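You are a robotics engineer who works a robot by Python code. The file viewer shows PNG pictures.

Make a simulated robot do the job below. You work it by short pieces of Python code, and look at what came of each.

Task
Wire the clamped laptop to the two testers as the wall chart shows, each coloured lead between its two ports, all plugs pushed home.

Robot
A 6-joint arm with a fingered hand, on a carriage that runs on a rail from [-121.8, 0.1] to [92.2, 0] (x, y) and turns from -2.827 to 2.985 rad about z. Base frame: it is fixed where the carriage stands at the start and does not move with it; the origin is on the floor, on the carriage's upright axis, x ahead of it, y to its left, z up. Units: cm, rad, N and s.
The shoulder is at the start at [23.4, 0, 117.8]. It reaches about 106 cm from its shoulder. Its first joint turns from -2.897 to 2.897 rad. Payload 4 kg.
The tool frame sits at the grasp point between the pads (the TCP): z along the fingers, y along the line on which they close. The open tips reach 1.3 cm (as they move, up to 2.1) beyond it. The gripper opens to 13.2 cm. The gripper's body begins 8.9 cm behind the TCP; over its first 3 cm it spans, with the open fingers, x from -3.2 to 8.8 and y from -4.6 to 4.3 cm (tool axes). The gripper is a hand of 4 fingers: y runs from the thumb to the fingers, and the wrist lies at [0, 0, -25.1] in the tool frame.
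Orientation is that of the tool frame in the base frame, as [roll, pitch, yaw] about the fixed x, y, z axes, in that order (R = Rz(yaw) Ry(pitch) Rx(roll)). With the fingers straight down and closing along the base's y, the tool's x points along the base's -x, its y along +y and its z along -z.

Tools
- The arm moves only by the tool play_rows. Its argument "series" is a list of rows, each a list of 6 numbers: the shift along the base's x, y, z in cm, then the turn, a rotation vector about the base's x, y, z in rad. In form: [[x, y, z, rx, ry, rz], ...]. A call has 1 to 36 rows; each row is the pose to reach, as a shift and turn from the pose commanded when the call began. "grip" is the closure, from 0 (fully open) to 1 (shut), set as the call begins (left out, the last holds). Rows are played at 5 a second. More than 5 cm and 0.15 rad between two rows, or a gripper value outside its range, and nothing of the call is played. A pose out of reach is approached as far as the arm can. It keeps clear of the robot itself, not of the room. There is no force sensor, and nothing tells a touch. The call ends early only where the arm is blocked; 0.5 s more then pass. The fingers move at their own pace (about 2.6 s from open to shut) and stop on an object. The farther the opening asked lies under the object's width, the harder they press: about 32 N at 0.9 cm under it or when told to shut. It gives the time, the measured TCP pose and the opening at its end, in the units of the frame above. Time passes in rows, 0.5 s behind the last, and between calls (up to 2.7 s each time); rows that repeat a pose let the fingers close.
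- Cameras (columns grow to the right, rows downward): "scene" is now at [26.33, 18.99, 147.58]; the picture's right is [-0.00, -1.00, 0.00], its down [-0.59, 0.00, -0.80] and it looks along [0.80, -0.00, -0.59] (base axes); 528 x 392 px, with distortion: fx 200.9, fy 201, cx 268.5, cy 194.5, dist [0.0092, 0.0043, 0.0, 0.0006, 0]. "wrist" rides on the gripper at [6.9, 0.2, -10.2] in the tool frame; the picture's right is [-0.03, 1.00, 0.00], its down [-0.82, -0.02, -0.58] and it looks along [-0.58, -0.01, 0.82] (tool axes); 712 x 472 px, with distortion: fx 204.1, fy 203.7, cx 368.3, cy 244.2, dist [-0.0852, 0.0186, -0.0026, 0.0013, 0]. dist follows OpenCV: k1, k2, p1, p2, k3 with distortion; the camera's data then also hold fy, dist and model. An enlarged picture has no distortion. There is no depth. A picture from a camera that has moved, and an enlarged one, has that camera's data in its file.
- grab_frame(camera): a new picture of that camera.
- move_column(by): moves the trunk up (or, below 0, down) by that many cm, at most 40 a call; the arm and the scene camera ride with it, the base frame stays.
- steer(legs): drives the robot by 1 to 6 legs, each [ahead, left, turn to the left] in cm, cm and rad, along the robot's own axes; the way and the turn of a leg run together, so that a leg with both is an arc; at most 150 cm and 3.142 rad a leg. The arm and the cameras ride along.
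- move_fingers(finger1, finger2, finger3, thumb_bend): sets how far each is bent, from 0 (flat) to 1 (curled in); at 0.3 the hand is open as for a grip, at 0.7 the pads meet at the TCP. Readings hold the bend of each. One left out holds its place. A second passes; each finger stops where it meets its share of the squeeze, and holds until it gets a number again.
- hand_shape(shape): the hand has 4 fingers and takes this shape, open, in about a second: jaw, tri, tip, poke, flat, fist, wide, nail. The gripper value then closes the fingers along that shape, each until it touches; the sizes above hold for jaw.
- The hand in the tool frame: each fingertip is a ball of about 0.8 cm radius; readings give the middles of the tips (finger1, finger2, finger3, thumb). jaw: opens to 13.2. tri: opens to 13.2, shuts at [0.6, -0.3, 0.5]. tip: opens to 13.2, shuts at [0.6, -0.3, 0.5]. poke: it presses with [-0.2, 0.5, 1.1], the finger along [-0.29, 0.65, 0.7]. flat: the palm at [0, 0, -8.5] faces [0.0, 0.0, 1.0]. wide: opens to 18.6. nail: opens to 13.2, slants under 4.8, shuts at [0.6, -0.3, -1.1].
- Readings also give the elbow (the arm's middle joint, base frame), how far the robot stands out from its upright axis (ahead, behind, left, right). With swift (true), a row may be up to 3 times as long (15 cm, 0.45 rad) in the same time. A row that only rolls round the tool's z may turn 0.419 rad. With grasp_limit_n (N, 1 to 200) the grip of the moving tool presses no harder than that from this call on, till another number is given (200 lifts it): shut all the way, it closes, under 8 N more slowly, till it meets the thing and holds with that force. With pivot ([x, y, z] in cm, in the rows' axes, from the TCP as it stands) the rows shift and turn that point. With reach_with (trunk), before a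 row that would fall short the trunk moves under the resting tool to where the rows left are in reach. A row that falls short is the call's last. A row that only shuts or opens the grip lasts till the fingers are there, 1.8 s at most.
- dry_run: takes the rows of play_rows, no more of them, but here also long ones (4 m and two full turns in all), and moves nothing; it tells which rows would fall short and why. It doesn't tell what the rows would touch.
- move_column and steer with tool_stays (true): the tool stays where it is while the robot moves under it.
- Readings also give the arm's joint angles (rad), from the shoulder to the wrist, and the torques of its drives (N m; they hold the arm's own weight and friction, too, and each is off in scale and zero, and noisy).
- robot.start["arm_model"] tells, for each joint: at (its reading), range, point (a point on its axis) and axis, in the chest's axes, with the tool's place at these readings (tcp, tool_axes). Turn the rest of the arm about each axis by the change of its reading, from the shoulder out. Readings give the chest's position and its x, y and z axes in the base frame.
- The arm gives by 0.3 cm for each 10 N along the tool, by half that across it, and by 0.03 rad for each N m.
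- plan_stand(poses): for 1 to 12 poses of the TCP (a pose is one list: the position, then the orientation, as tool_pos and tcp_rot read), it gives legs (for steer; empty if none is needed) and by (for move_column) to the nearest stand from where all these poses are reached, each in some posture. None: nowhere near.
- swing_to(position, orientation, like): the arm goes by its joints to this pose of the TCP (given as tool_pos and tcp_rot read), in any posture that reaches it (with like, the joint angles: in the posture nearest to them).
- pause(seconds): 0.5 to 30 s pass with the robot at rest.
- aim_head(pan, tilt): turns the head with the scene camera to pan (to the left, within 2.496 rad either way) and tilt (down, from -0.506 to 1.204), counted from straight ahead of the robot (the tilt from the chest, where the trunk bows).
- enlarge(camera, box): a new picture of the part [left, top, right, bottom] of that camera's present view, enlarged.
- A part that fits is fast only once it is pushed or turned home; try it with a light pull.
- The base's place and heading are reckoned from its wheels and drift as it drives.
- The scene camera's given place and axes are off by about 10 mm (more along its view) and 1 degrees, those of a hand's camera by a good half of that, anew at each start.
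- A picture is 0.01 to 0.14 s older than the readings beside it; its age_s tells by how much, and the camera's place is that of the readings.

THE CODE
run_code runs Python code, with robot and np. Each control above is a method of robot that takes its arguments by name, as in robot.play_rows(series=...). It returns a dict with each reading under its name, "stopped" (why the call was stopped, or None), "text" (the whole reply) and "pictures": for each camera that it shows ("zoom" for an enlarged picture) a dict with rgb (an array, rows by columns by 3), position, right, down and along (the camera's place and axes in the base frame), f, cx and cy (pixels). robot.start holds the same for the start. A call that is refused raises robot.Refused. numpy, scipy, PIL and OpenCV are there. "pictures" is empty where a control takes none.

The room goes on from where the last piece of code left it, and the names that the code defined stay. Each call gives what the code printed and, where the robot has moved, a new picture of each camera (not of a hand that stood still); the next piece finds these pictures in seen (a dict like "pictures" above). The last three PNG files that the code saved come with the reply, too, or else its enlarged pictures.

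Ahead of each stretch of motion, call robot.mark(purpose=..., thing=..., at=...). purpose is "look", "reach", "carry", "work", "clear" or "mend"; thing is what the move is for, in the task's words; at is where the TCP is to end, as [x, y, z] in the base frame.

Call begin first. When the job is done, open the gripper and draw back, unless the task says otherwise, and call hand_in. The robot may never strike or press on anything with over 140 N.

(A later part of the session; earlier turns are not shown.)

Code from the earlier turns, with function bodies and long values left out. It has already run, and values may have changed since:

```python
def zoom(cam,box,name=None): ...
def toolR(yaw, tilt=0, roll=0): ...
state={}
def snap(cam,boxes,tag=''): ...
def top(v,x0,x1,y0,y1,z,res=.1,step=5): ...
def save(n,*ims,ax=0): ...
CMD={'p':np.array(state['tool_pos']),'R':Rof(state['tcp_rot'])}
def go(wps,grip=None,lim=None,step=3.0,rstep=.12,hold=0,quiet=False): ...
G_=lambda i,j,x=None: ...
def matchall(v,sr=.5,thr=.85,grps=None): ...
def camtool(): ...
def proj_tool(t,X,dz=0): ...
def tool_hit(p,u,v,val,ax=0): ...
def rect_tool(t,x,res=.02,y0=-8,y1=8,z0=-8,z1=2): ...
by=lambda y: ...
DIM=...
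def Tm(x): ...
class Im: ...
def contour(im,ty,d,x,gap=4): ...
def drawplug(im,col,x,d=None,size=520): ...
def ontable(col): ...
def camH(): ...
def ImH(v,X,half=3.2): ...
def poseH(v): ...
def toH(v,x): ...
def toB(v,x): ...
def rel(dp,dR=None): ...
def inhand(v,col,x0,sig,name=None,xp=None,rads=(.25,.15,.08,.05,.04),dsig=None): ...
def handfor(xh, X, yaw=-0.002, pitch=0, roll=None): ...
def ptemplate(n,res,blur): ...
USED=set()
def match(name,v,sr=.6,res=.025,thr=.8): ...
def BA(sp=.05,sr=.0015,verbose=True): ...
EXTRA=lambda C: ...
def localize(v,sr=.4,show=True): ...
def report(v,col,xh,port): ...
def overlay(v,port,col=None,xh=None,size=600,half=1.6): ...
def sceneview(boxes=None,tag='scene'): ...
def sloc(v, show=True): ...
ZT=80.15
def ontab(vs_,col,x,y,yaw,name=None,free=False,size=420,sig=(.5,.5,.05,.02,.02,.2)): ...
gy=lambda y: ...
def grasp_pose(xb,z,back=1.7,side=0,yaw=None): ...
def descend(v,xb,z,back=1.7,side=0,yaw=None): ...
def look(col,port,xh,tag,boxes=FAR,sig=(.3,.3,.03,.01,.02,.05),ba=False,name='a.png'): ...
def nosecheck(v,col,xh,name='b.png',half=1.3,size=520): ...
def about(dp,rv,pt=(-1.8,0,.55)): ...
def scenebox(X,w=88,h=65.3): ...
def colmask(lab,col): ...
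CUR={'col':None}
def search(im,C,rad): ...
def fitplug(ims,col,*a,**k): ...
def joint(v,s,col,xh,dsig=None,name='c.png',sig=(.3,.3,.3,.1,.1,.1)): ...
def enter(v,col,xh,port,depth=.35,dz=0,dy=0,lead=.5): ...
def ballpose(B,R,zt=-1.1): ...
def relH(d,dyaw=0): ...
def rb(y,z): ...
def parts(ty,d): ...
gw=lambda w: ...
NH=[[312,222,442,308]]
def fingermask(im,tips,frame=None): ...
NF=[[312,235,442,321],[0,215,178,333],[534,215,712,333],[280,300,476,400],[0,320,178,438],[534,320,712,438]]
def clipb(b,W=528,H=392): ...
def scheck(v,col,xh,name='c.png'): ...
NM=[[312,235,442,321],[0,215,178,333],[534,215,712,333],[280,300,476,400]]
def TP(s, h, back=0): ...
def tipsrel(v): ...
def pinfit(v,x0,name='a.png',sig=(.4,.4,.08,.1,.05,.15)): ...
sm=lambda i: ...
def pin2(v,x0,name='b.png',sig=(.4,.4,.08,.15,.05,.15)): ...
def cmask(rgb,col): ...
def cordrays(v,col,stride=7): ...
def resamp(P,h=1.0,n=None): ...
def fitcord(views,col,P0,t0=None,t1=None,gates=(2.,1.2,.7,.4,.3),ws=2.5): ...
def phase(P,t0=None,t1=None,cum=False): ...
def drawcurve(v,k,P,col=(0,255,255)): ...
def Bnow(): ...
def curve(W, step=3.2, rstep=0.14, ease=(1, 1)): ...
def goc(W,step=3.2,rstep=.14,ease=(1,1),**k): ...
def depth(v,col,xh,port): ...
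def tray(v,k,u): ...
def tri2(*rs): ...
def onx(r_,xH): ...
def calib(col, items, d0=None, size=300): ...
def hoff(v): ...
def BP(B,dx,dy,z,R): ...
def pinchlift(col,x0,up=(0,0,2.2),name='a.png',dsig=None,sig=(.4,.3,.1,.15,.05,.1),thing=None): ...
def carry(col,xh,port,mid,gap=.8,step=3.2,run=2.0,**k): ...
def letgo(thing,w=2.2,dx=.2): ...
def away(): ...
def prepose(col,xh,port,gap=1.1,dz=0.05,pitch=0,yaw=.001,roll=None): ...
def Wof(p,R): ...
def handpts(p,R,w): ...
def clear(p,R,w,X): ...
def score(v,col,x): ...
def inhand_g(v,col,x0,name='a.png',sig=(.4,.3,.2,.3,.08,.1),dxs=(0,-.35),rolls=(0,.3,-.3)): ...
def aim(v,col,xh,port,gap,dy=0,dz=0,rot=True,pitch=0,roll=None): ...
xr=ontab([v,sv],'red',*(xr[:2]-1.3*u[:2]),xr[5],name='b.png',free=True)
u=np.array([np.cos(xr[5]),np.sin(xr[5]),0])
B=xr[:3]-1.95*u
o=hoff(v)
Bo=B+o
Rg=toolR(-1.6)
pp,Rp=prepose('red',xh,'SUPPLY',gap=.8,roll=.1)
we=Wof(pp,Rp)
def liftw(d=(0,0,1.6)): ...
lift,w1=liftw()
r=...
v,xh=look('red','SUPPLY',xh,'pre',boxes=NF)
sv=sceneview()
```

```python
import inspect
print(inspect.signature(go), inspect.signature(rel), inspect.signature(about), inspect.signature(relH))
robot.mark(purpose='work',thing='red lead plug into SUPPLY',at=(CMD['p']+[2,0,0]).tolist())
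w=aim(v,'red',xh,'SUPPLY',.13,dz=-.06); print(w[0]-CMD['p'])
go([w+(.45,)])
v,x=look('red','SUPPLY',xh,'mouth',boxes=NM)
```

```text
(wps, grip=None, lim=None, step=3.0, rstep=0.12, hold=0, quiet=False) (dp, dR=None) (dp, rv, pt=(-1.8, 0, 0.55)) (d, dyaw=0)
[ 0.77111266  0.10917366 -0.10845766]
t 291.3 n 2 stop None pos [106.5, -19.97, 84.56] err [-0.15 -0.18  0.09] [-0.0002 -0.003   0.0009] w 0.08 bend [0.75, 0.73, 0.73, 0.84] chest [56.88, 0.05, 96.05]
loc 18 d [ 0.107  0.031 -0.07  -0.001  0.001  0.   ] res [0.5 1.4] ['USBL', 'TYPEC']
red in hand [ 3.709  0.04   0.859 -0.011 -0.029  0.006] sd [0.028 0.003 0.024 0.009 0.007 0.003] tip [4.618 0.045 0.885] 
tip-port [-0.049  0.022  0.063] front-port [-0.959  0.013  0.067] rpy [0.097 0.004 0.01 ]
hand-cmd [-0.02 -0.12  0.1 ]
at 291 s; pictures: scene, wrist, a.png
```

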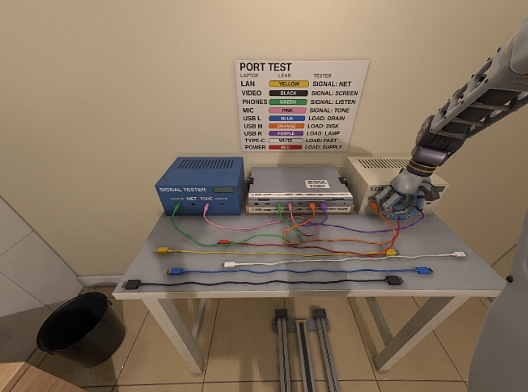

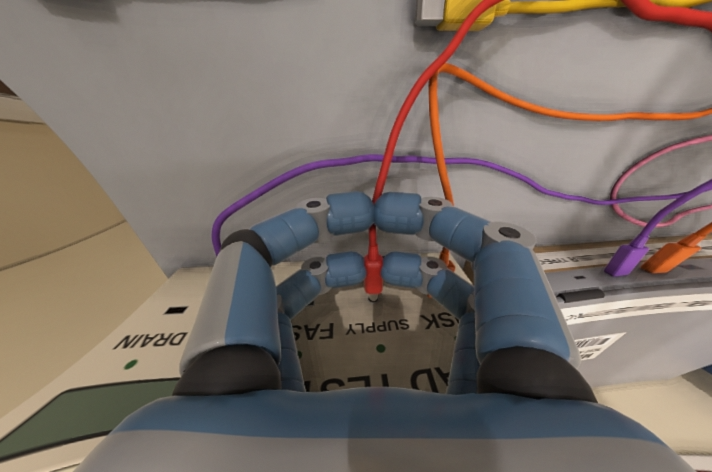

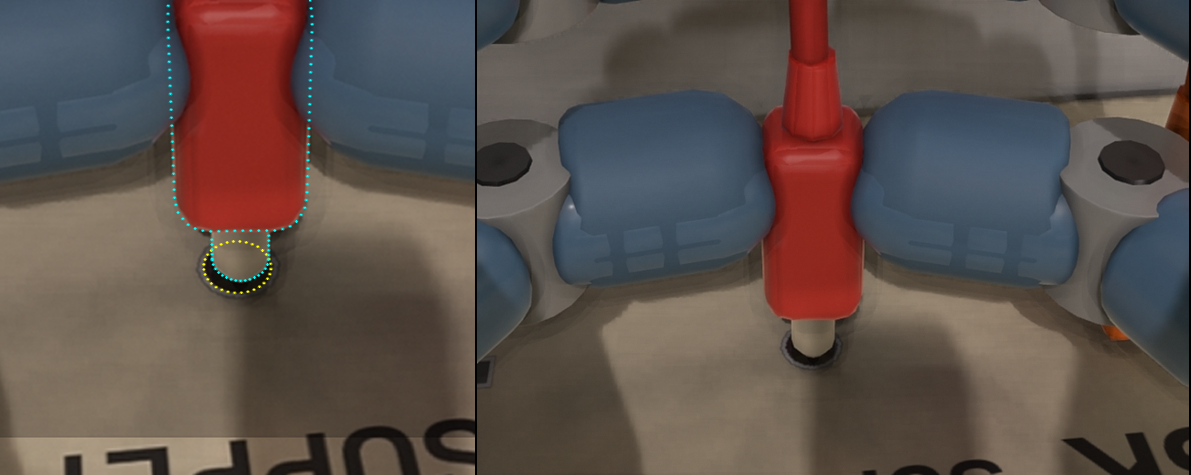

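```python
xh=x
CUR['nonose']=True
go([rel([.25,-.015,-.07])+(.3,),rel([.65,-.02,-.09])+(.45,)])
v,x=look('red','SUPPLY',xh,'in',boxes=NM);print(depth(v,'red',xh,'SUPPLY'))
```

```text
t 292.1 n 2 stop None pos [106.98, -19.87, 84.21] err [-0.32 -0.06 -0.17] [-0.0002 -0.002   0.0009] w 0.08 bend [0.75, 0.73, 0.73, 0.84] chest [56.84, 0.07, 96.11]
loc 17 d [ 0.087  0.009 -0.002 -0.     0.001  0.   ] res [0.4 1.9] ['TYPEC']
red in hand [ 3.741  0.027  0.861 -0.009 -0.029 -0.002] sd [0.032 0.008 0.026 0.009 0.02  0.008] tip [4.65  0.025 0.888] 
tip-port [ 0.416  0.003 -0.123] front-port [-0.494  0.001 -0.118] rpy [0.1   0.006 0.002]
hand-cmd [-0.24 -0.1   0.  ]
-0.656
at 292 s; pictures: scene, wrist, a.png
```

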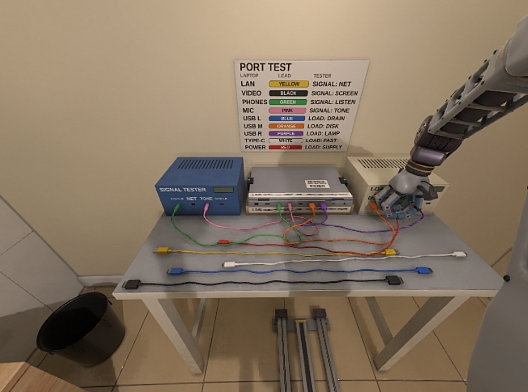

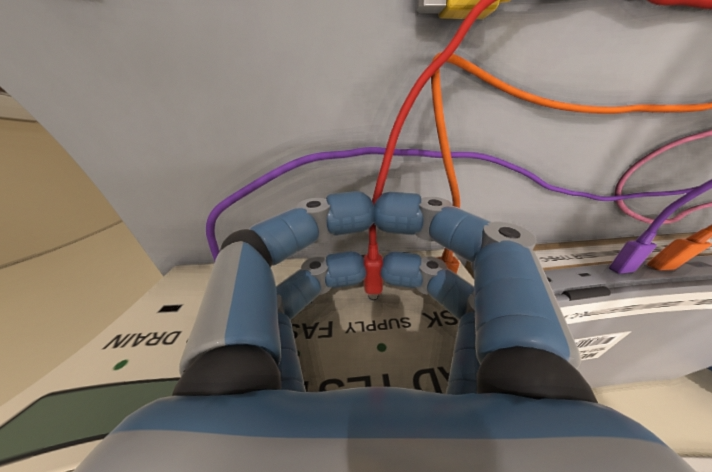

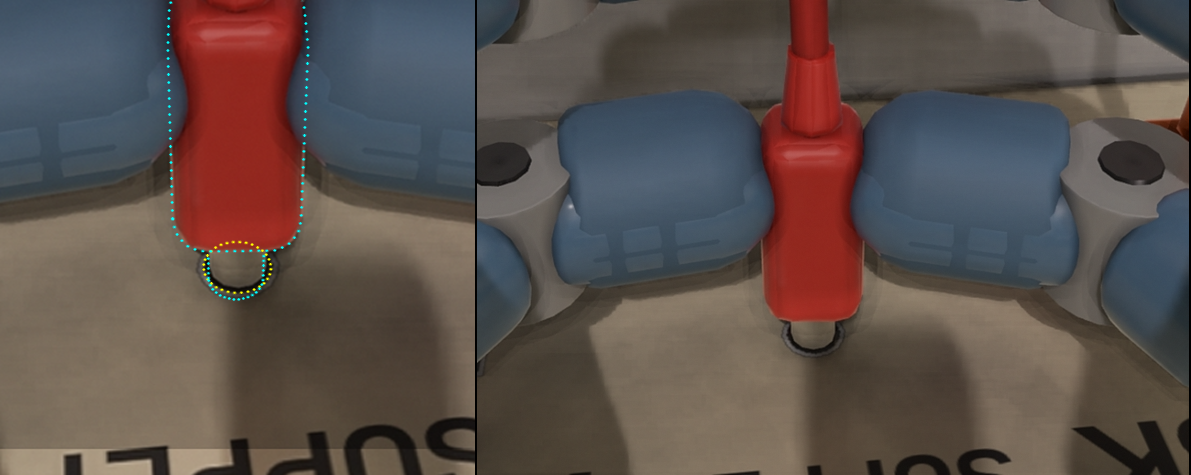

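```python
go([rel([.6,0,.04])+(.35,),rel([1.1,0,.05])+(.35,)],grip=1.0,lim=32,hold=1)
v,x=look('red','SUPPLY',xh,'push',boxes=NM);print(depth(v,'red',xh,'SUPPLY'),depth(v,'red',x,'SUPPLY'))
```

```text
t 293.2 n 5 stop None pos [107.72, -19.85, 84.37] err [-0.68 -0.04 -0.06] [0.0008 0.003  0.0018] w 0.03 bend [0.75, 0.73, 0.73, 0.84] chest [56.81, 0.06, 96.12]
loc 19 d [ 0.084  0.048  0.021  0.001 -0.    -0.001] res [0.4 2.5] ['TYPEC', 'POWER', 'DRAIN']
red in hand [ 3.638  0.019  0.869 -0.009 -0.044 -0.003] sd [0.031 0.007 0.023 0.01  0.017 0.005] tip [4.547 0.016 0.908] 
tip-port [ 0.956  0.002 -0.035] front-port [ 0.046  0.004 -0.04 ] rpy [ 0.101 -0.005 -0.002]
hand-cmd [-0.69 -0.09  0.03]
0.062 0.002
at 293 s; pictures: scene, wrist, a.png
```

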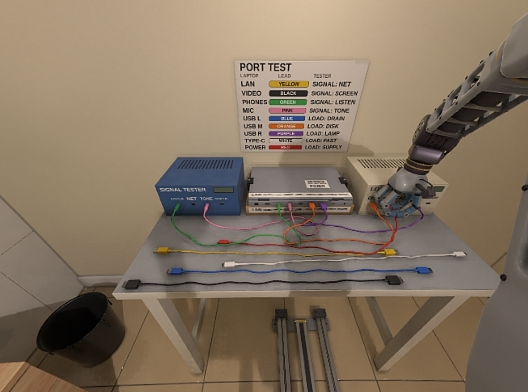

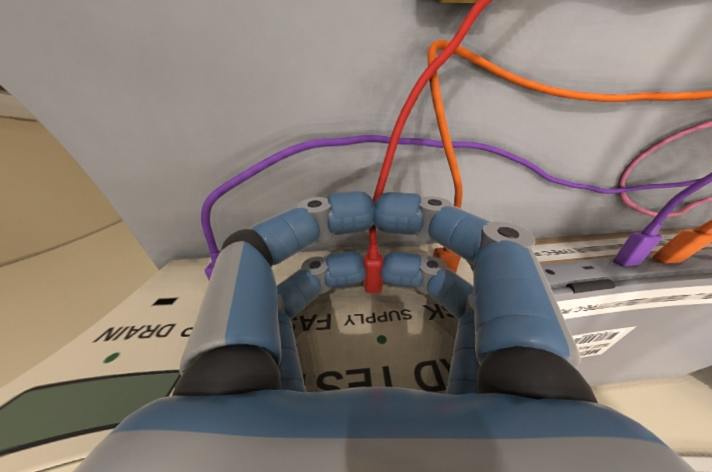

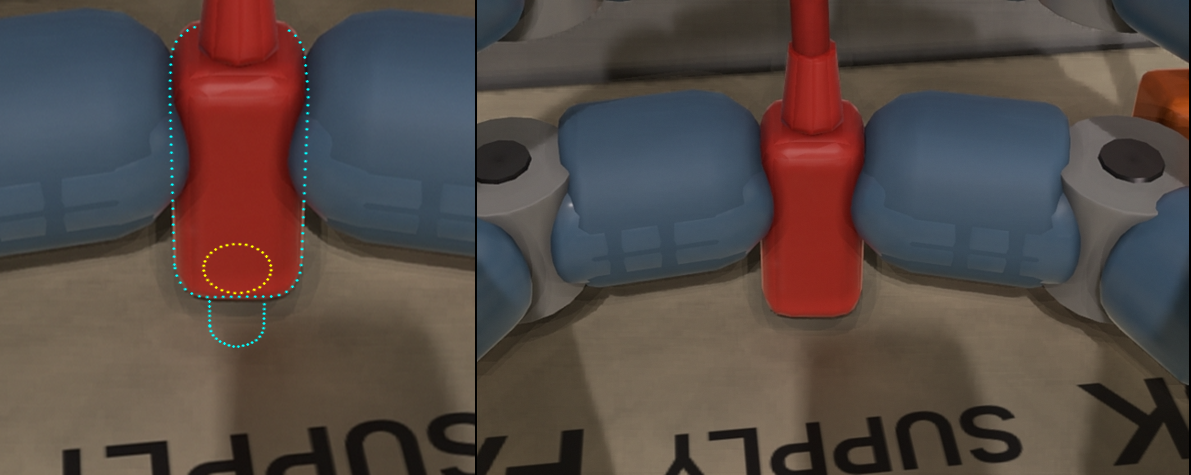

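```python
xh=x
go([rel([-.95,0,0])+(.5,)])
v,x=look('red','SUPPLY',xh,'pull',boxes=NM);print(depth(v,'red',x,'SUPPLY'))
sv=sceneview();sloc(sv)
save('b.png',top(sv,84,112,-40,58,ZT+.3,res=.07))
```

```text
t 294.0 n 2 stop None pos [107.61, -19.81, 84.37] err [ 0.16 -0.   -0.06] [-0.0022 -0.004  -0.0011] w 0.02 bend [0.75, 0.73, 0.73, 0.84] chest [56.86, 0.13, 96.0]
loc 18 d [-0.17   0.077  0.119 -0.001 -0.002 -0.001] res [0.5 2.2] ['TYPEC', 'POWER']
red in hand [ 3.639 -0.023  0.86  -0.01  -0.043 -0.018] sd [0.033 0.008 0.025 0.01  0.015 0.006] tip [ 4.548 -0.039  0.899] 
tip-port [ 0.9   -0.032  0.06 ] front-port [-0.01  -0.016  0.053] rpy [ 0.097 -0.009 -0.018]
hand-cmd [ 0.2  -0.06  0.12]
0.048
loc 67 d [ 0.022 -0.007 -0.006 -0.    -0.    -0.   ] res [0.2 0.7] ['NET', 'SCREEN', 'LAN', 'VIDEO', 'USBL', 'TYPEC', 'POWER', 'DRAIN']
at 294 s; pictures: scene, wrist, a.png, b.png
```

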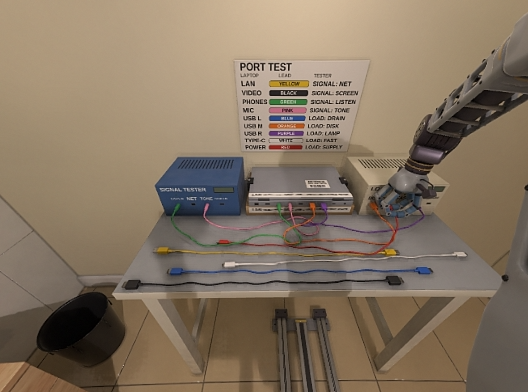

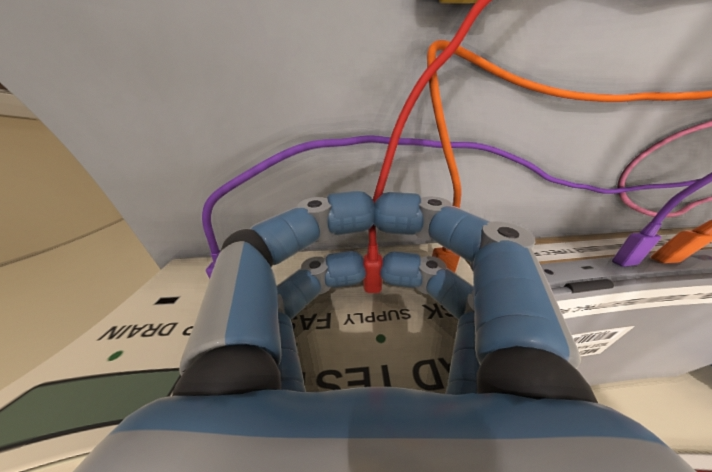

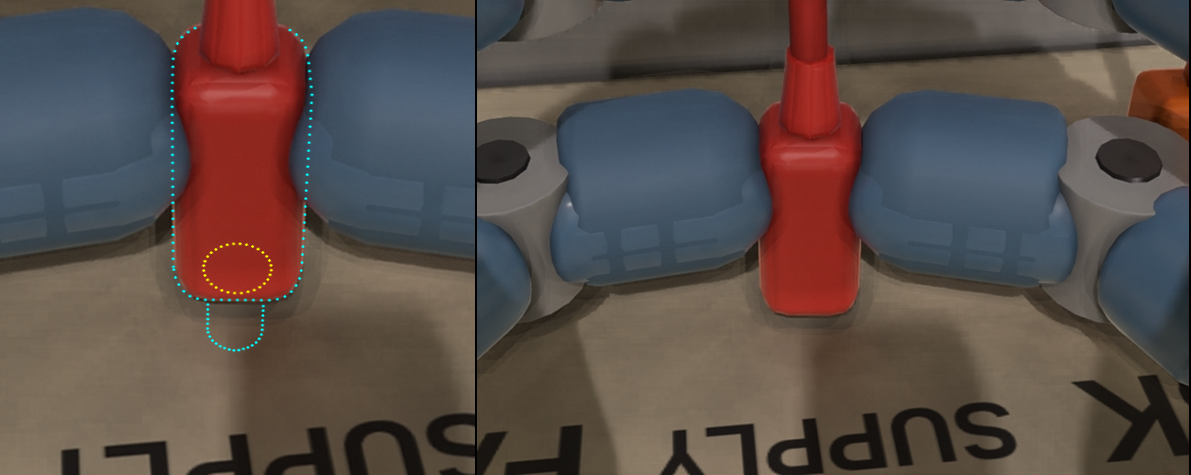

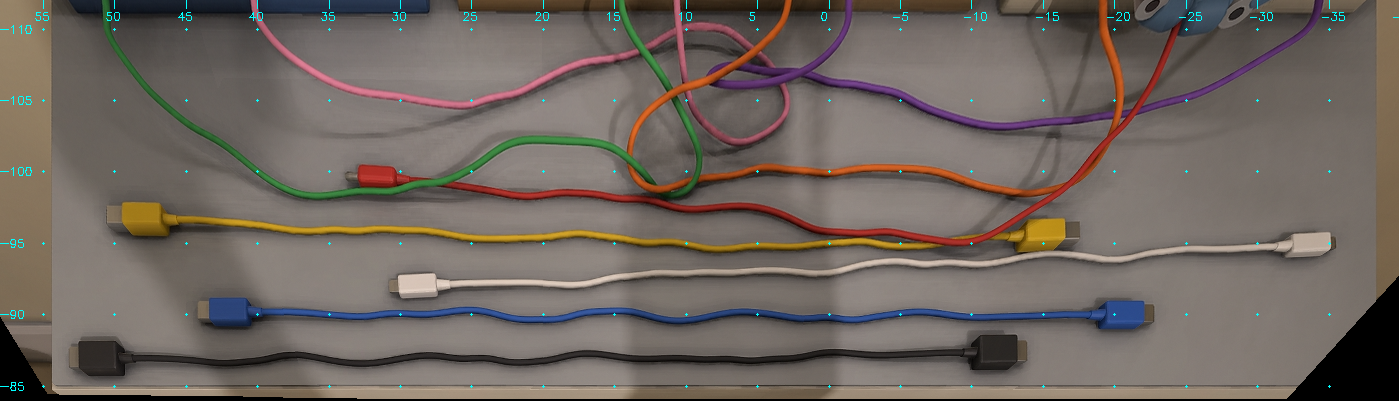

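```python
USED.add('SUPPLY');CUR['nonose']=False
letgo('red lead plug in SUPPLY',1.65)
robot.mark(purpose='reach',thing='green cord lying across the red lead',at=[100.2,22.7,85.5])
goc(away()+[[105.5,-15,90,.2,0,0],[101.5,5,90.5,.95,0,0],[100.2,20,89,1.5,0,0],[100.1,24.5,86.3,1.57,0,0]],step=4.4,grip=gw(1.8))
v=snap('wrist',[[300,150,460,256],[280,220,476,350],[280,300,476,430],[270,60,476,196],[0,150,178,268],[0,268,178,386],[534,150,712,268],[534,268,712,386]],'green over red');localize(v)
sv=sceneview();sloc(sv)
save('b.png',top(sv,92,112,5,55,ZT+.3,res=.05),top(v,92,112,5,55,ZT+.3,res=.05))
```

```text
t 295.0 n 3 stop None pos [107.6, -19.79, 84.38] err [-0.05  0.02 -0.05] [-0.0032 -0.0031 -0.    ] w 1.73 bend [0.7, 0.7, 0.7, 0.55] chest [56.81, 0.12, 96.01]
t 298.5 n 15 stop None pos [100.1, 22.96, 85.31] err [0.   0.26 0.11] [-0.001   0.0026 -0.0034] w 1.84 bend [0.71, 0.7, 0.7, 0.54] chest [56.81, 0.12, 96.01]
loc 4 d [-0.084  0.068 -0.081  0.001 -0.001 -0.002] res [0.3 0.4] ['VIDEO']
loc 69 d [ 0.012 -0.008 -0.004 -0.    -0.    -0.   ] res [0.2 0.7] ['NET', 'SCREEN', 'VIDEO', 'USBL', 'TYPEC', 'POWER', 'FAST', 'DRAIN']
at 299 s; pictures: scene, wrist, b.png
```

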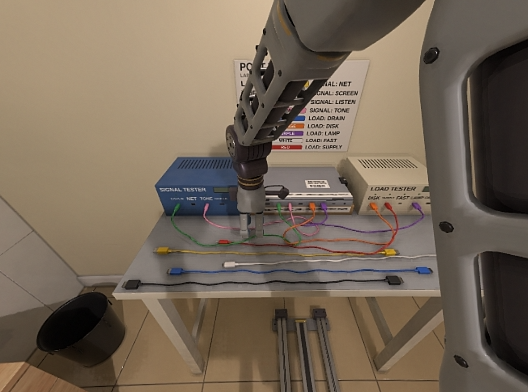

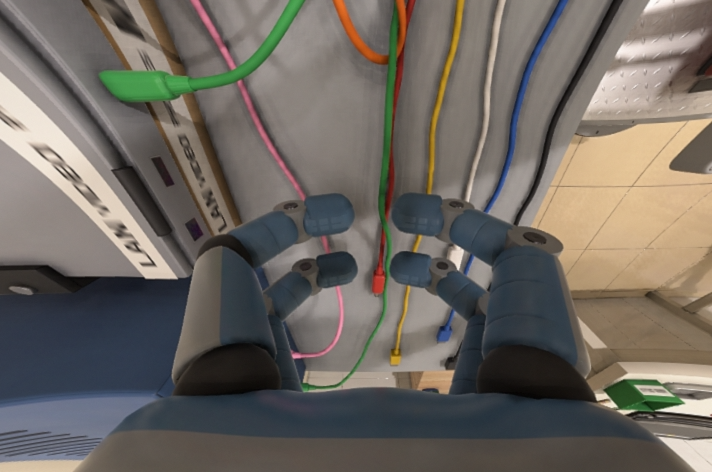

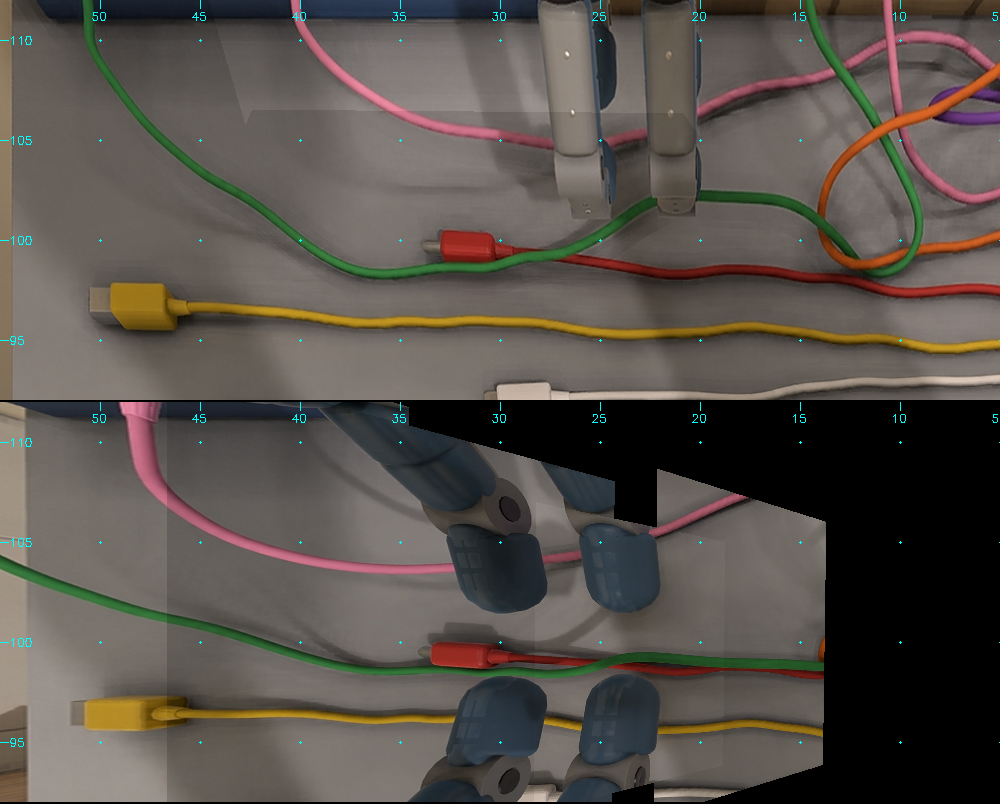

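```python
go([BP([99.3,23.2],0,0,84.2,toolR(1.57,0,0))+(2.2,),BP([99.25,23.0],0,0,81.85,toolR(1.57,0,0))+(1.5,)])
go([rel([0,0,0])],grip=gw(0.05),lim=8,hold=2)
v=snap('wrist',[[300,180,460,286],[280,220,476,350]],'cage')
save('b.png',v['tiles'][0]['rgb'])
```

```text
t 299.7 n 4 stop None pos [99.17, 21.24, 80.86] err [-0.08  0.04  0.11] [ 0.      0.0026 -0.0034] w 1.84 bend [0.71, 0.7, 0.7, 0.54] chest [56.81, 0.12, 96.01]
t 301.4 n 3 stop None pos [99.18, 21.25, 80.88] err [-0.07  0.05  0.13] [ 0.      0.0026 -0.0034] w 0.0 bend [0.76, 0.75, 0.75, 0.86] chest [56.81, 0.12, 96.01]
at 301 s; pictures: scene, wrist, b.png
```

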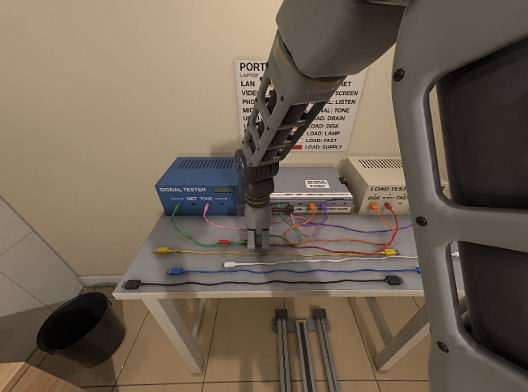

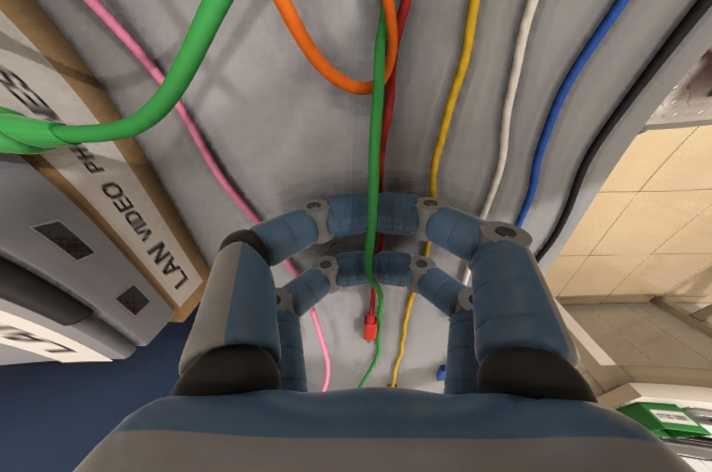

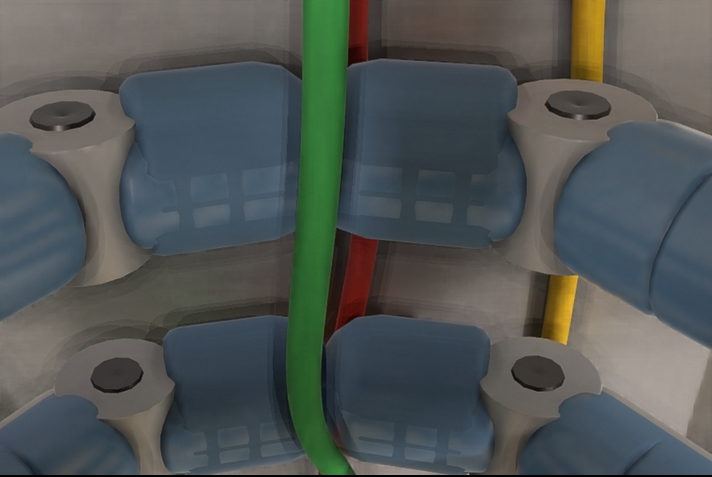

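```python
robot.mark(purpose='carry',thing='green cord, off the red plug',at=[104.8,29.2,82.2])
goc([Wof(CMD['p'],CMD['R']),[99.4,26,84.2,1.57,0,0],[100.8,30,85.2,1.57,0,0],[103.6,31,84.6,1.57,0,0],[104.9,31,83.2,1.57,0,0]],step=2.6)
v=snap('wrist',[[300,180,460,286],[280,220,476,350],[280,300,476,430],[380,180,576,310],[380,290,576,420]],'green moved')
sv=sceneview();sloc(sv)
save('b.png',top(sv,92,112,5,55,ZT+.3,res=.05),top(v,92,112,5,55,ZT+.3,res=.05))
```

```text
t 303.4 n 8 stop None pos [104.79, 29.21, 82.0] err [-0.11  0.01 -0.1 ] [ 0.      0.0046 -0.0034] w 0.0 bend [0.76, 0.75, 0.75, 0.86] chest [56.81, 0.12, 96.01]
loc 45 d [ 0.009 -0.001 -0.005 -0.    -0.     0.   ] res [0.2 0.8] ['NET', 'LAN', 'VIDEO', 'USBL', 'TYPEC']
at 303 s; pictures: scene, wrist, b.png
```

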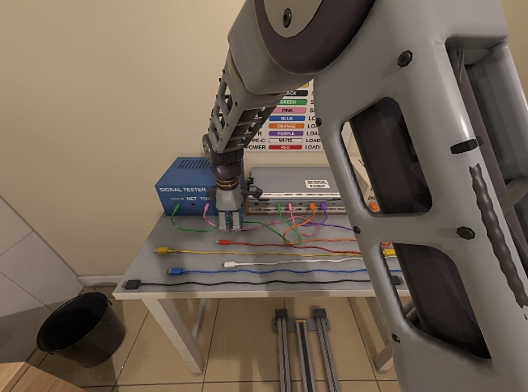

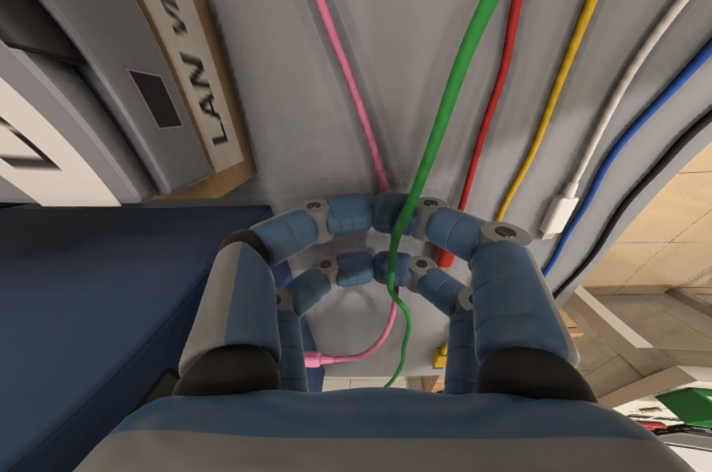

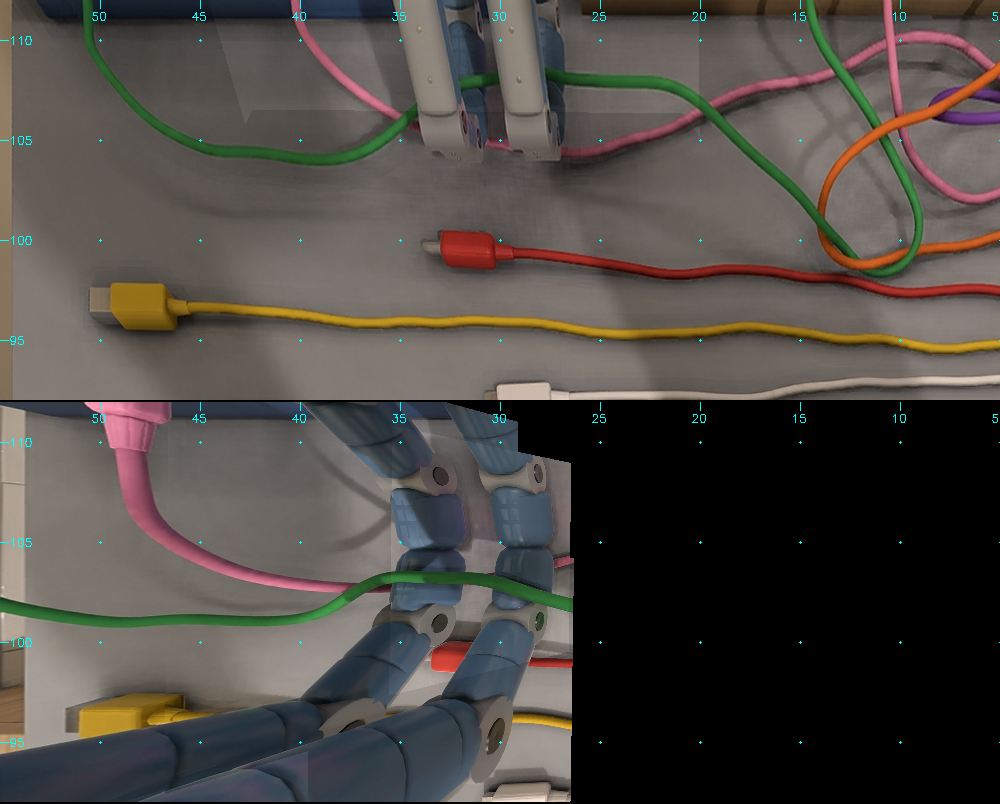

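```python
robot.mark(purpose='clear',thing='green cord',at=[104.2,25.5,82.6])
R_=toolR(1.57,0,0)
go([BP([104.7,30.3],0,0,83.2,R_)+(1.,),BP([104.5,29.3],0,0,83.3,R_)+(1.1,),BP([104.3,28.3],0,0,83.4,R_)+(1.1,),BP([104.2,27.3],0,0,83.6,R_)+(1.1,)],grip=gw(2.7))
v=snap('wrist',[[300,180,460,286],[280,220,476,350],[280,300,476,430],[380,180,576,310],[380,290,576,420]],'green let go')
sv=sceneview();sloc(sv)
save('b.png',top(sv,92,112,5,55,ZT+.3,res=.05),top(v,92,112,5,55,ZT+.3,res=.05))
```

```text
t 304.6 n 4 stop None pos [103.93, 25.64, 82.34] err [-0.27  0.14 -0.16] [ 0.001   0.0036 -0.0004] w 2.56 bend [0.67, 0.67, 0.67, 0.51] chest [56.81, 0.13, 96.01]
loc 53 d [ 0.011 -0.008 -0.001 -0.    -0.     0.   ] res [0.2 3.8] ['NET', 'SCREEN', 'LAN', 'VIDEO', 'USBL', 'TYPEC', 'POWER']
at 305 s; pictures: scene, wrist, b.png
```

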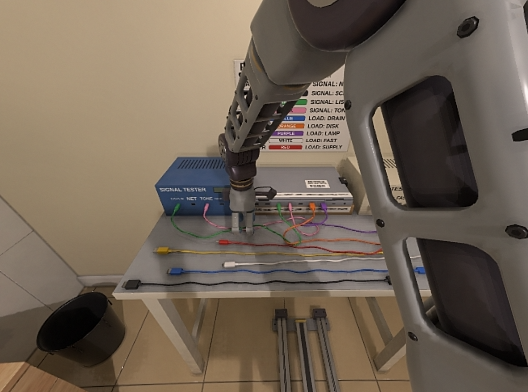

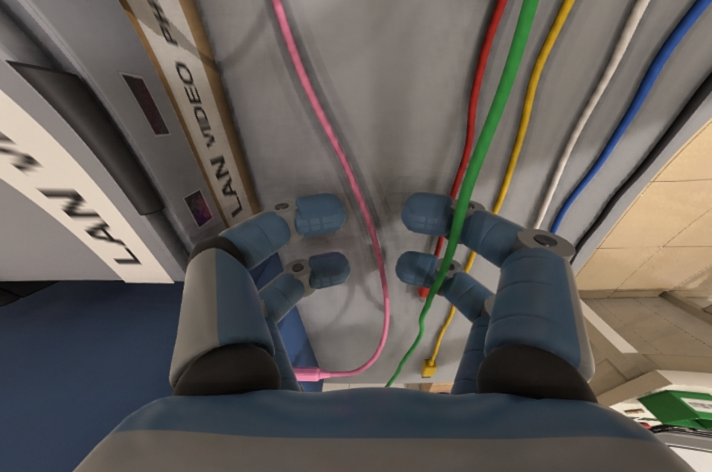

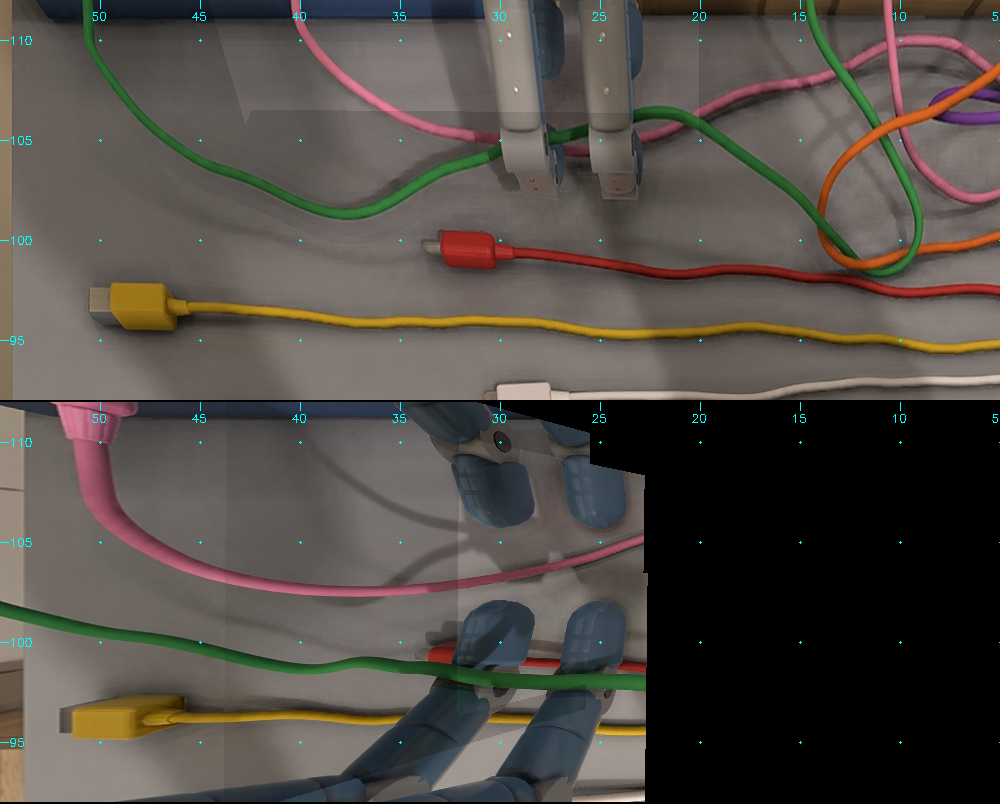

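```python
robot.mark(purpose='mend',thing='green cord, off the fingers',at=CMD['p'].tolist())
r=robot.move_fingers(finger1=.66,finger2=.66)
print(r['text'][:1200])
```

```text
time: 305.9
tool_pos: [103.95, 25.66, 82.35]
tcp_rot: [3.138, -0.001, -1.572]
width: 2.26
shape: fingers
bend: [0.7, 0.7, 0.67, 0.51]
fingertips: [[1.84, 1.6, -0.71], [-1.81, 1.5, -0.7], [-1.84, -2.23, -1.15], [1.77, -2.26, -0.94]]
joint angles: [-0.49, 0.51, 0.0, 1.841, 0.0, 0.796, -2.646]
joint torques: [-0.63, -21.21, 0.17, -6.41, -0.11, -0.08, -0.11]
elbow: [78.29, 11.56, 131.2]
trunk travel left (down, up): [-27.4, 35.4]
robot x, y, heading: [25.4, -0.04, 0.002]
stands out: [90.1, 170.1, 31.2, 23.8]
chest position: [56.81, 0.12, 96.01]
chest axes: [[1.0, 0.0043, 0.0], [-0.0043, 1.0, 0.0], [0.0, 0.0, 1.0]]
head pan, tilt: [-0.002, 0.635]
at 306 s; pictures: scene, wrist
```

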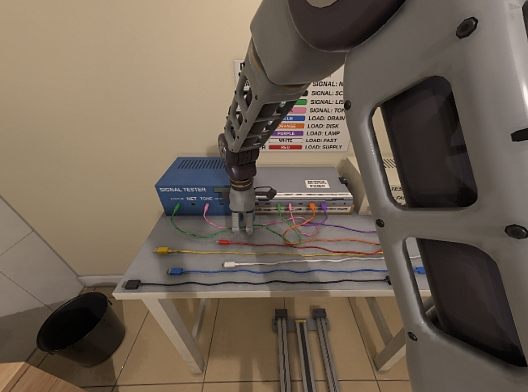

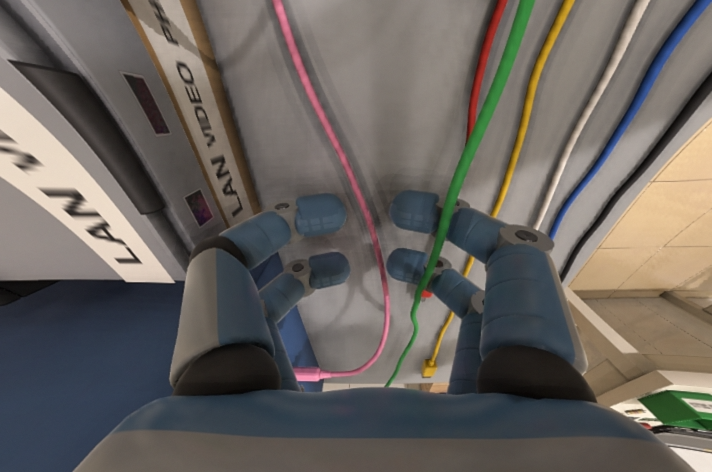

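```python
r=robot.pause(seconds=1.0)
print(r['bend'],r['fingertips'])
```

```text
[0.71, 0.72, 0.67, 0.51] [[1.78, 1.14, -0.48], [-1.76, 0.97, -0.4], [-1.84, -2.23, -1.15], [1.77, -2.26, -0.94]]
at 307 s; pictures: scene, wrist
```

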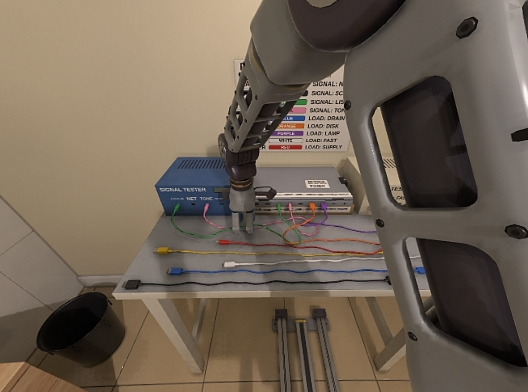

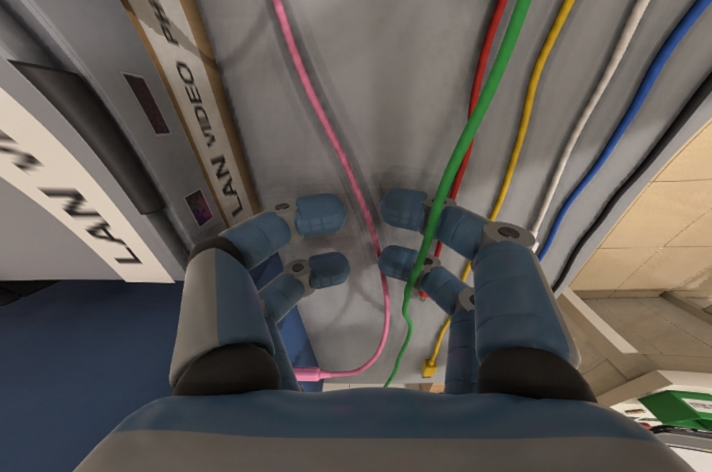

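```python
r=robot.pause(seconds=2.0)
print(r['bend'],r['fingertips'])
```

```text
[0.7, 0.7, 0.67, 0.5] [[1.82, 1.12, 0.18], [-1.83, 1.16, 0.18], [-1.84, -2.23, -1.15], [1.81, -2.27, -1.09]]
at 309 s; pictures: scene, wrist
```

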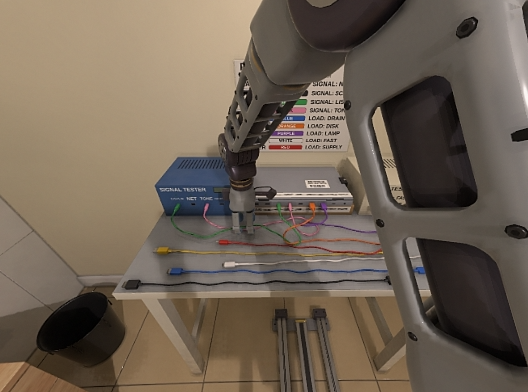

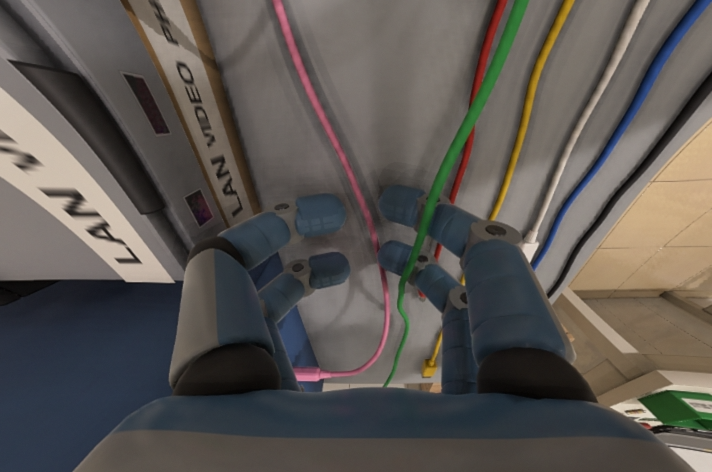

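```python
state=r if False else state
print(state['tool_pos'])
v=snap('wrist',[[300,180,460,286],[280,220,476,350],[280,300,476,430],[380,180,576,310],[380,290,576,420],[400,60,596,190]],'green let go')
sv=sceneview();sloc(sv)
z=zoom('scene',[165,190,305,270])
save('b.png',top(sv,92,112,5,55,ZT+.3,res=.05),top(v,92,112,5,55,ZT+.3,res=.05))
save('c.png',z['rgb'],v['tiles'][0]['rgb'],ax=1)
print(sv['pos'],v['pos'])
```

```text
[103.93, 25.64, 82.34]
loc 53 d [ 0.009 -0.004 -0.001 -0.    -0.     0.   ] res [0.2 2.7] ['NET', 'SCREEN', 'LAN', 'VIDEO', 'USBL', 'TYPEC', 'POWER']
[ 59.65  19.08 125.77] [103.84  18.65  92.74]
at 309 s; pictures: b.png, c.png
```

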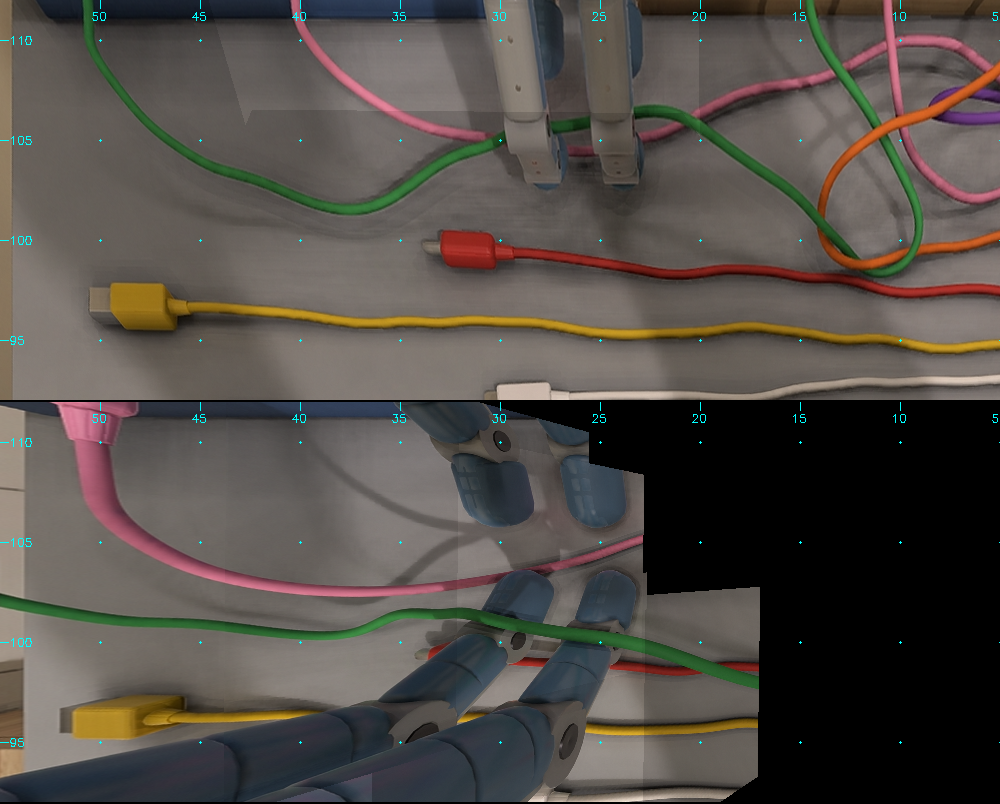

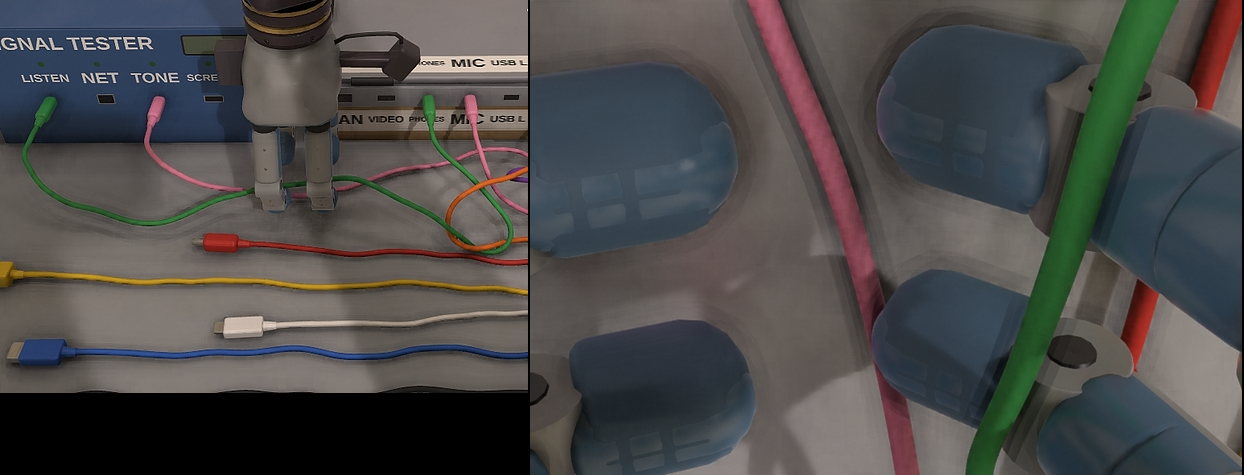

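```python
robot.mark(purpose='clear',thing='green cord',at=[107,21.7,88.7])
goc([Wof(CMD['p'],CMD['R']),[104.6,24.5,86.0,1.57,0,0],[105.4,23.5,89.0,1.57,0,.1],[107.0,23.5,90.3,1.57,0,.1]],step=2.6)
v=snap('wrist',[[300,180,460,286],[280,220,476,350],[280,300,476,430],[380,180,576,310],[380,290,576,420],[400,60,596,190]],'green let go')
sv=sceneview();sloc(sv)
save('b.png',top(sv,92,112,5,55,ZT+.3,res=.05),top(v,92,112,5,55,ZT+.3,res=.05))
```

```text
t 310.6 n 6 stop None pos [106.87, 21.84, 89.31] err [-0.02  0.14  0.1 ] [ 0.003   0.0006 -0.0024] w 2.47 bend [0.66, 0.66, 0.67, 1.0] chest [56.81, 0.12, 96.01]
loc 60 d [ 0.013 -0.002 -0.013 -0.    -0.    -0.   ] res [0.2 0.7] ['NET', 'SCREEN', 'LAN', 'USBL', 'TYPEC', 'POWER']
at 311 s; pictures: scene, wrist, b.png
```

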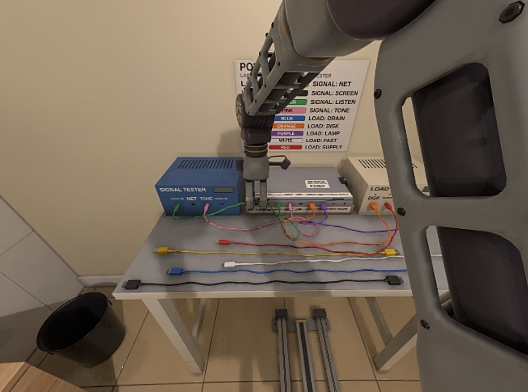

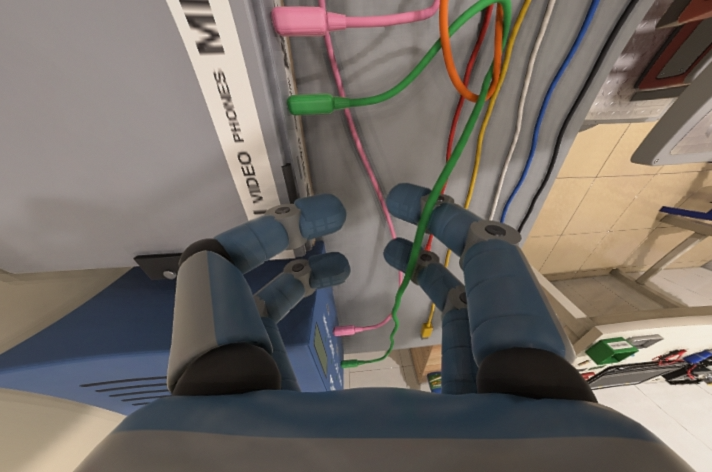

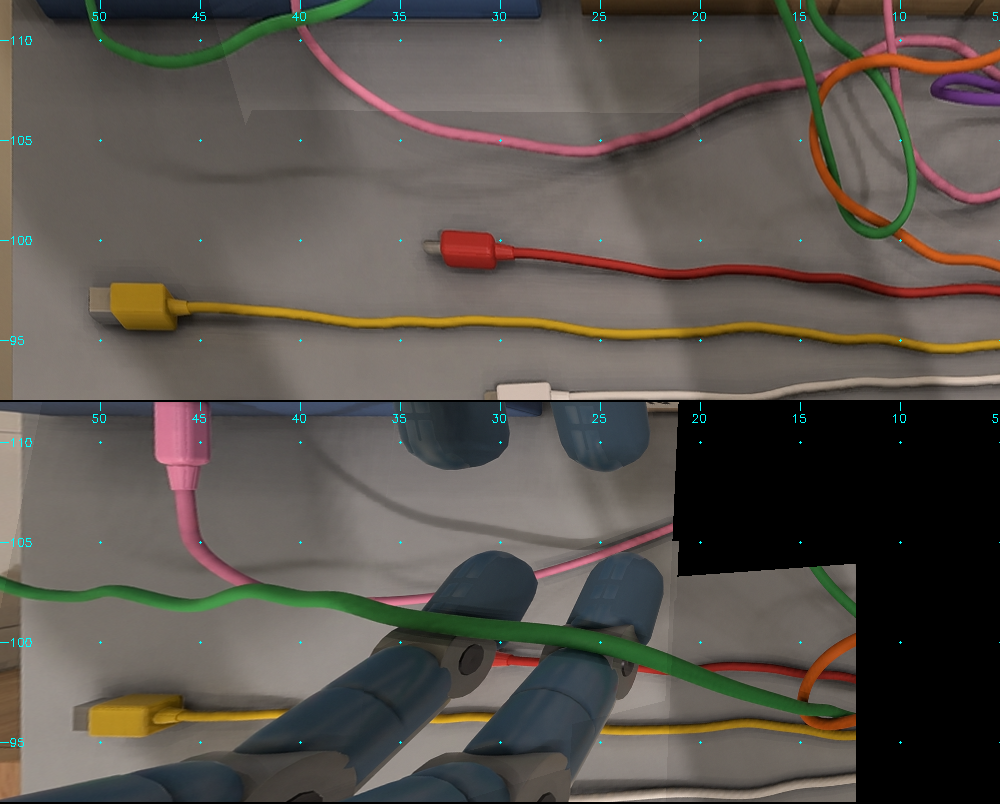

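```python
go([BP([107+4.0*t,23.3],0,0,90.3+1.2*min(1,2*t),toolR(1.57,0,.1))+(1.2,) for t in np.linspace(1/6,1,6)],grip=gw(10.5),lim=20,hold=1)
v=snap('wrist',[[300,180,460,286],[280,220,476,350],[280,300,476,430],[440,180,636,310],[440,290,636,420],[440,60,636,190]],'green let go')
sv=sceneview();sloc(sv)
save('b.png',top(sv,92,112,5,55,ZT+.3,res=.05),top(v,92,112,5,55,ZT+.3,res=.05))
```

```text
t 312.4 n 7 stop None pos [111.03, 21.46, 90.49] err [ 0.14 -0.04  0.08] [ 0.003   0.0006 -0.0024] w 10.5 bend [0.38, 0.38, 0.38, 0.39] chest [56.81, 0.12, 96.01]
loc 57 d [ 0.013 -0.004 -0.013 -0.    -0.     0.   ] res [0.2 1.3] ['NET', 'SCREEN', 'LAN', 'USBL', 'TYPEC', 'POWER']
at 312 s; pictures: scene, wrist, b.png
```

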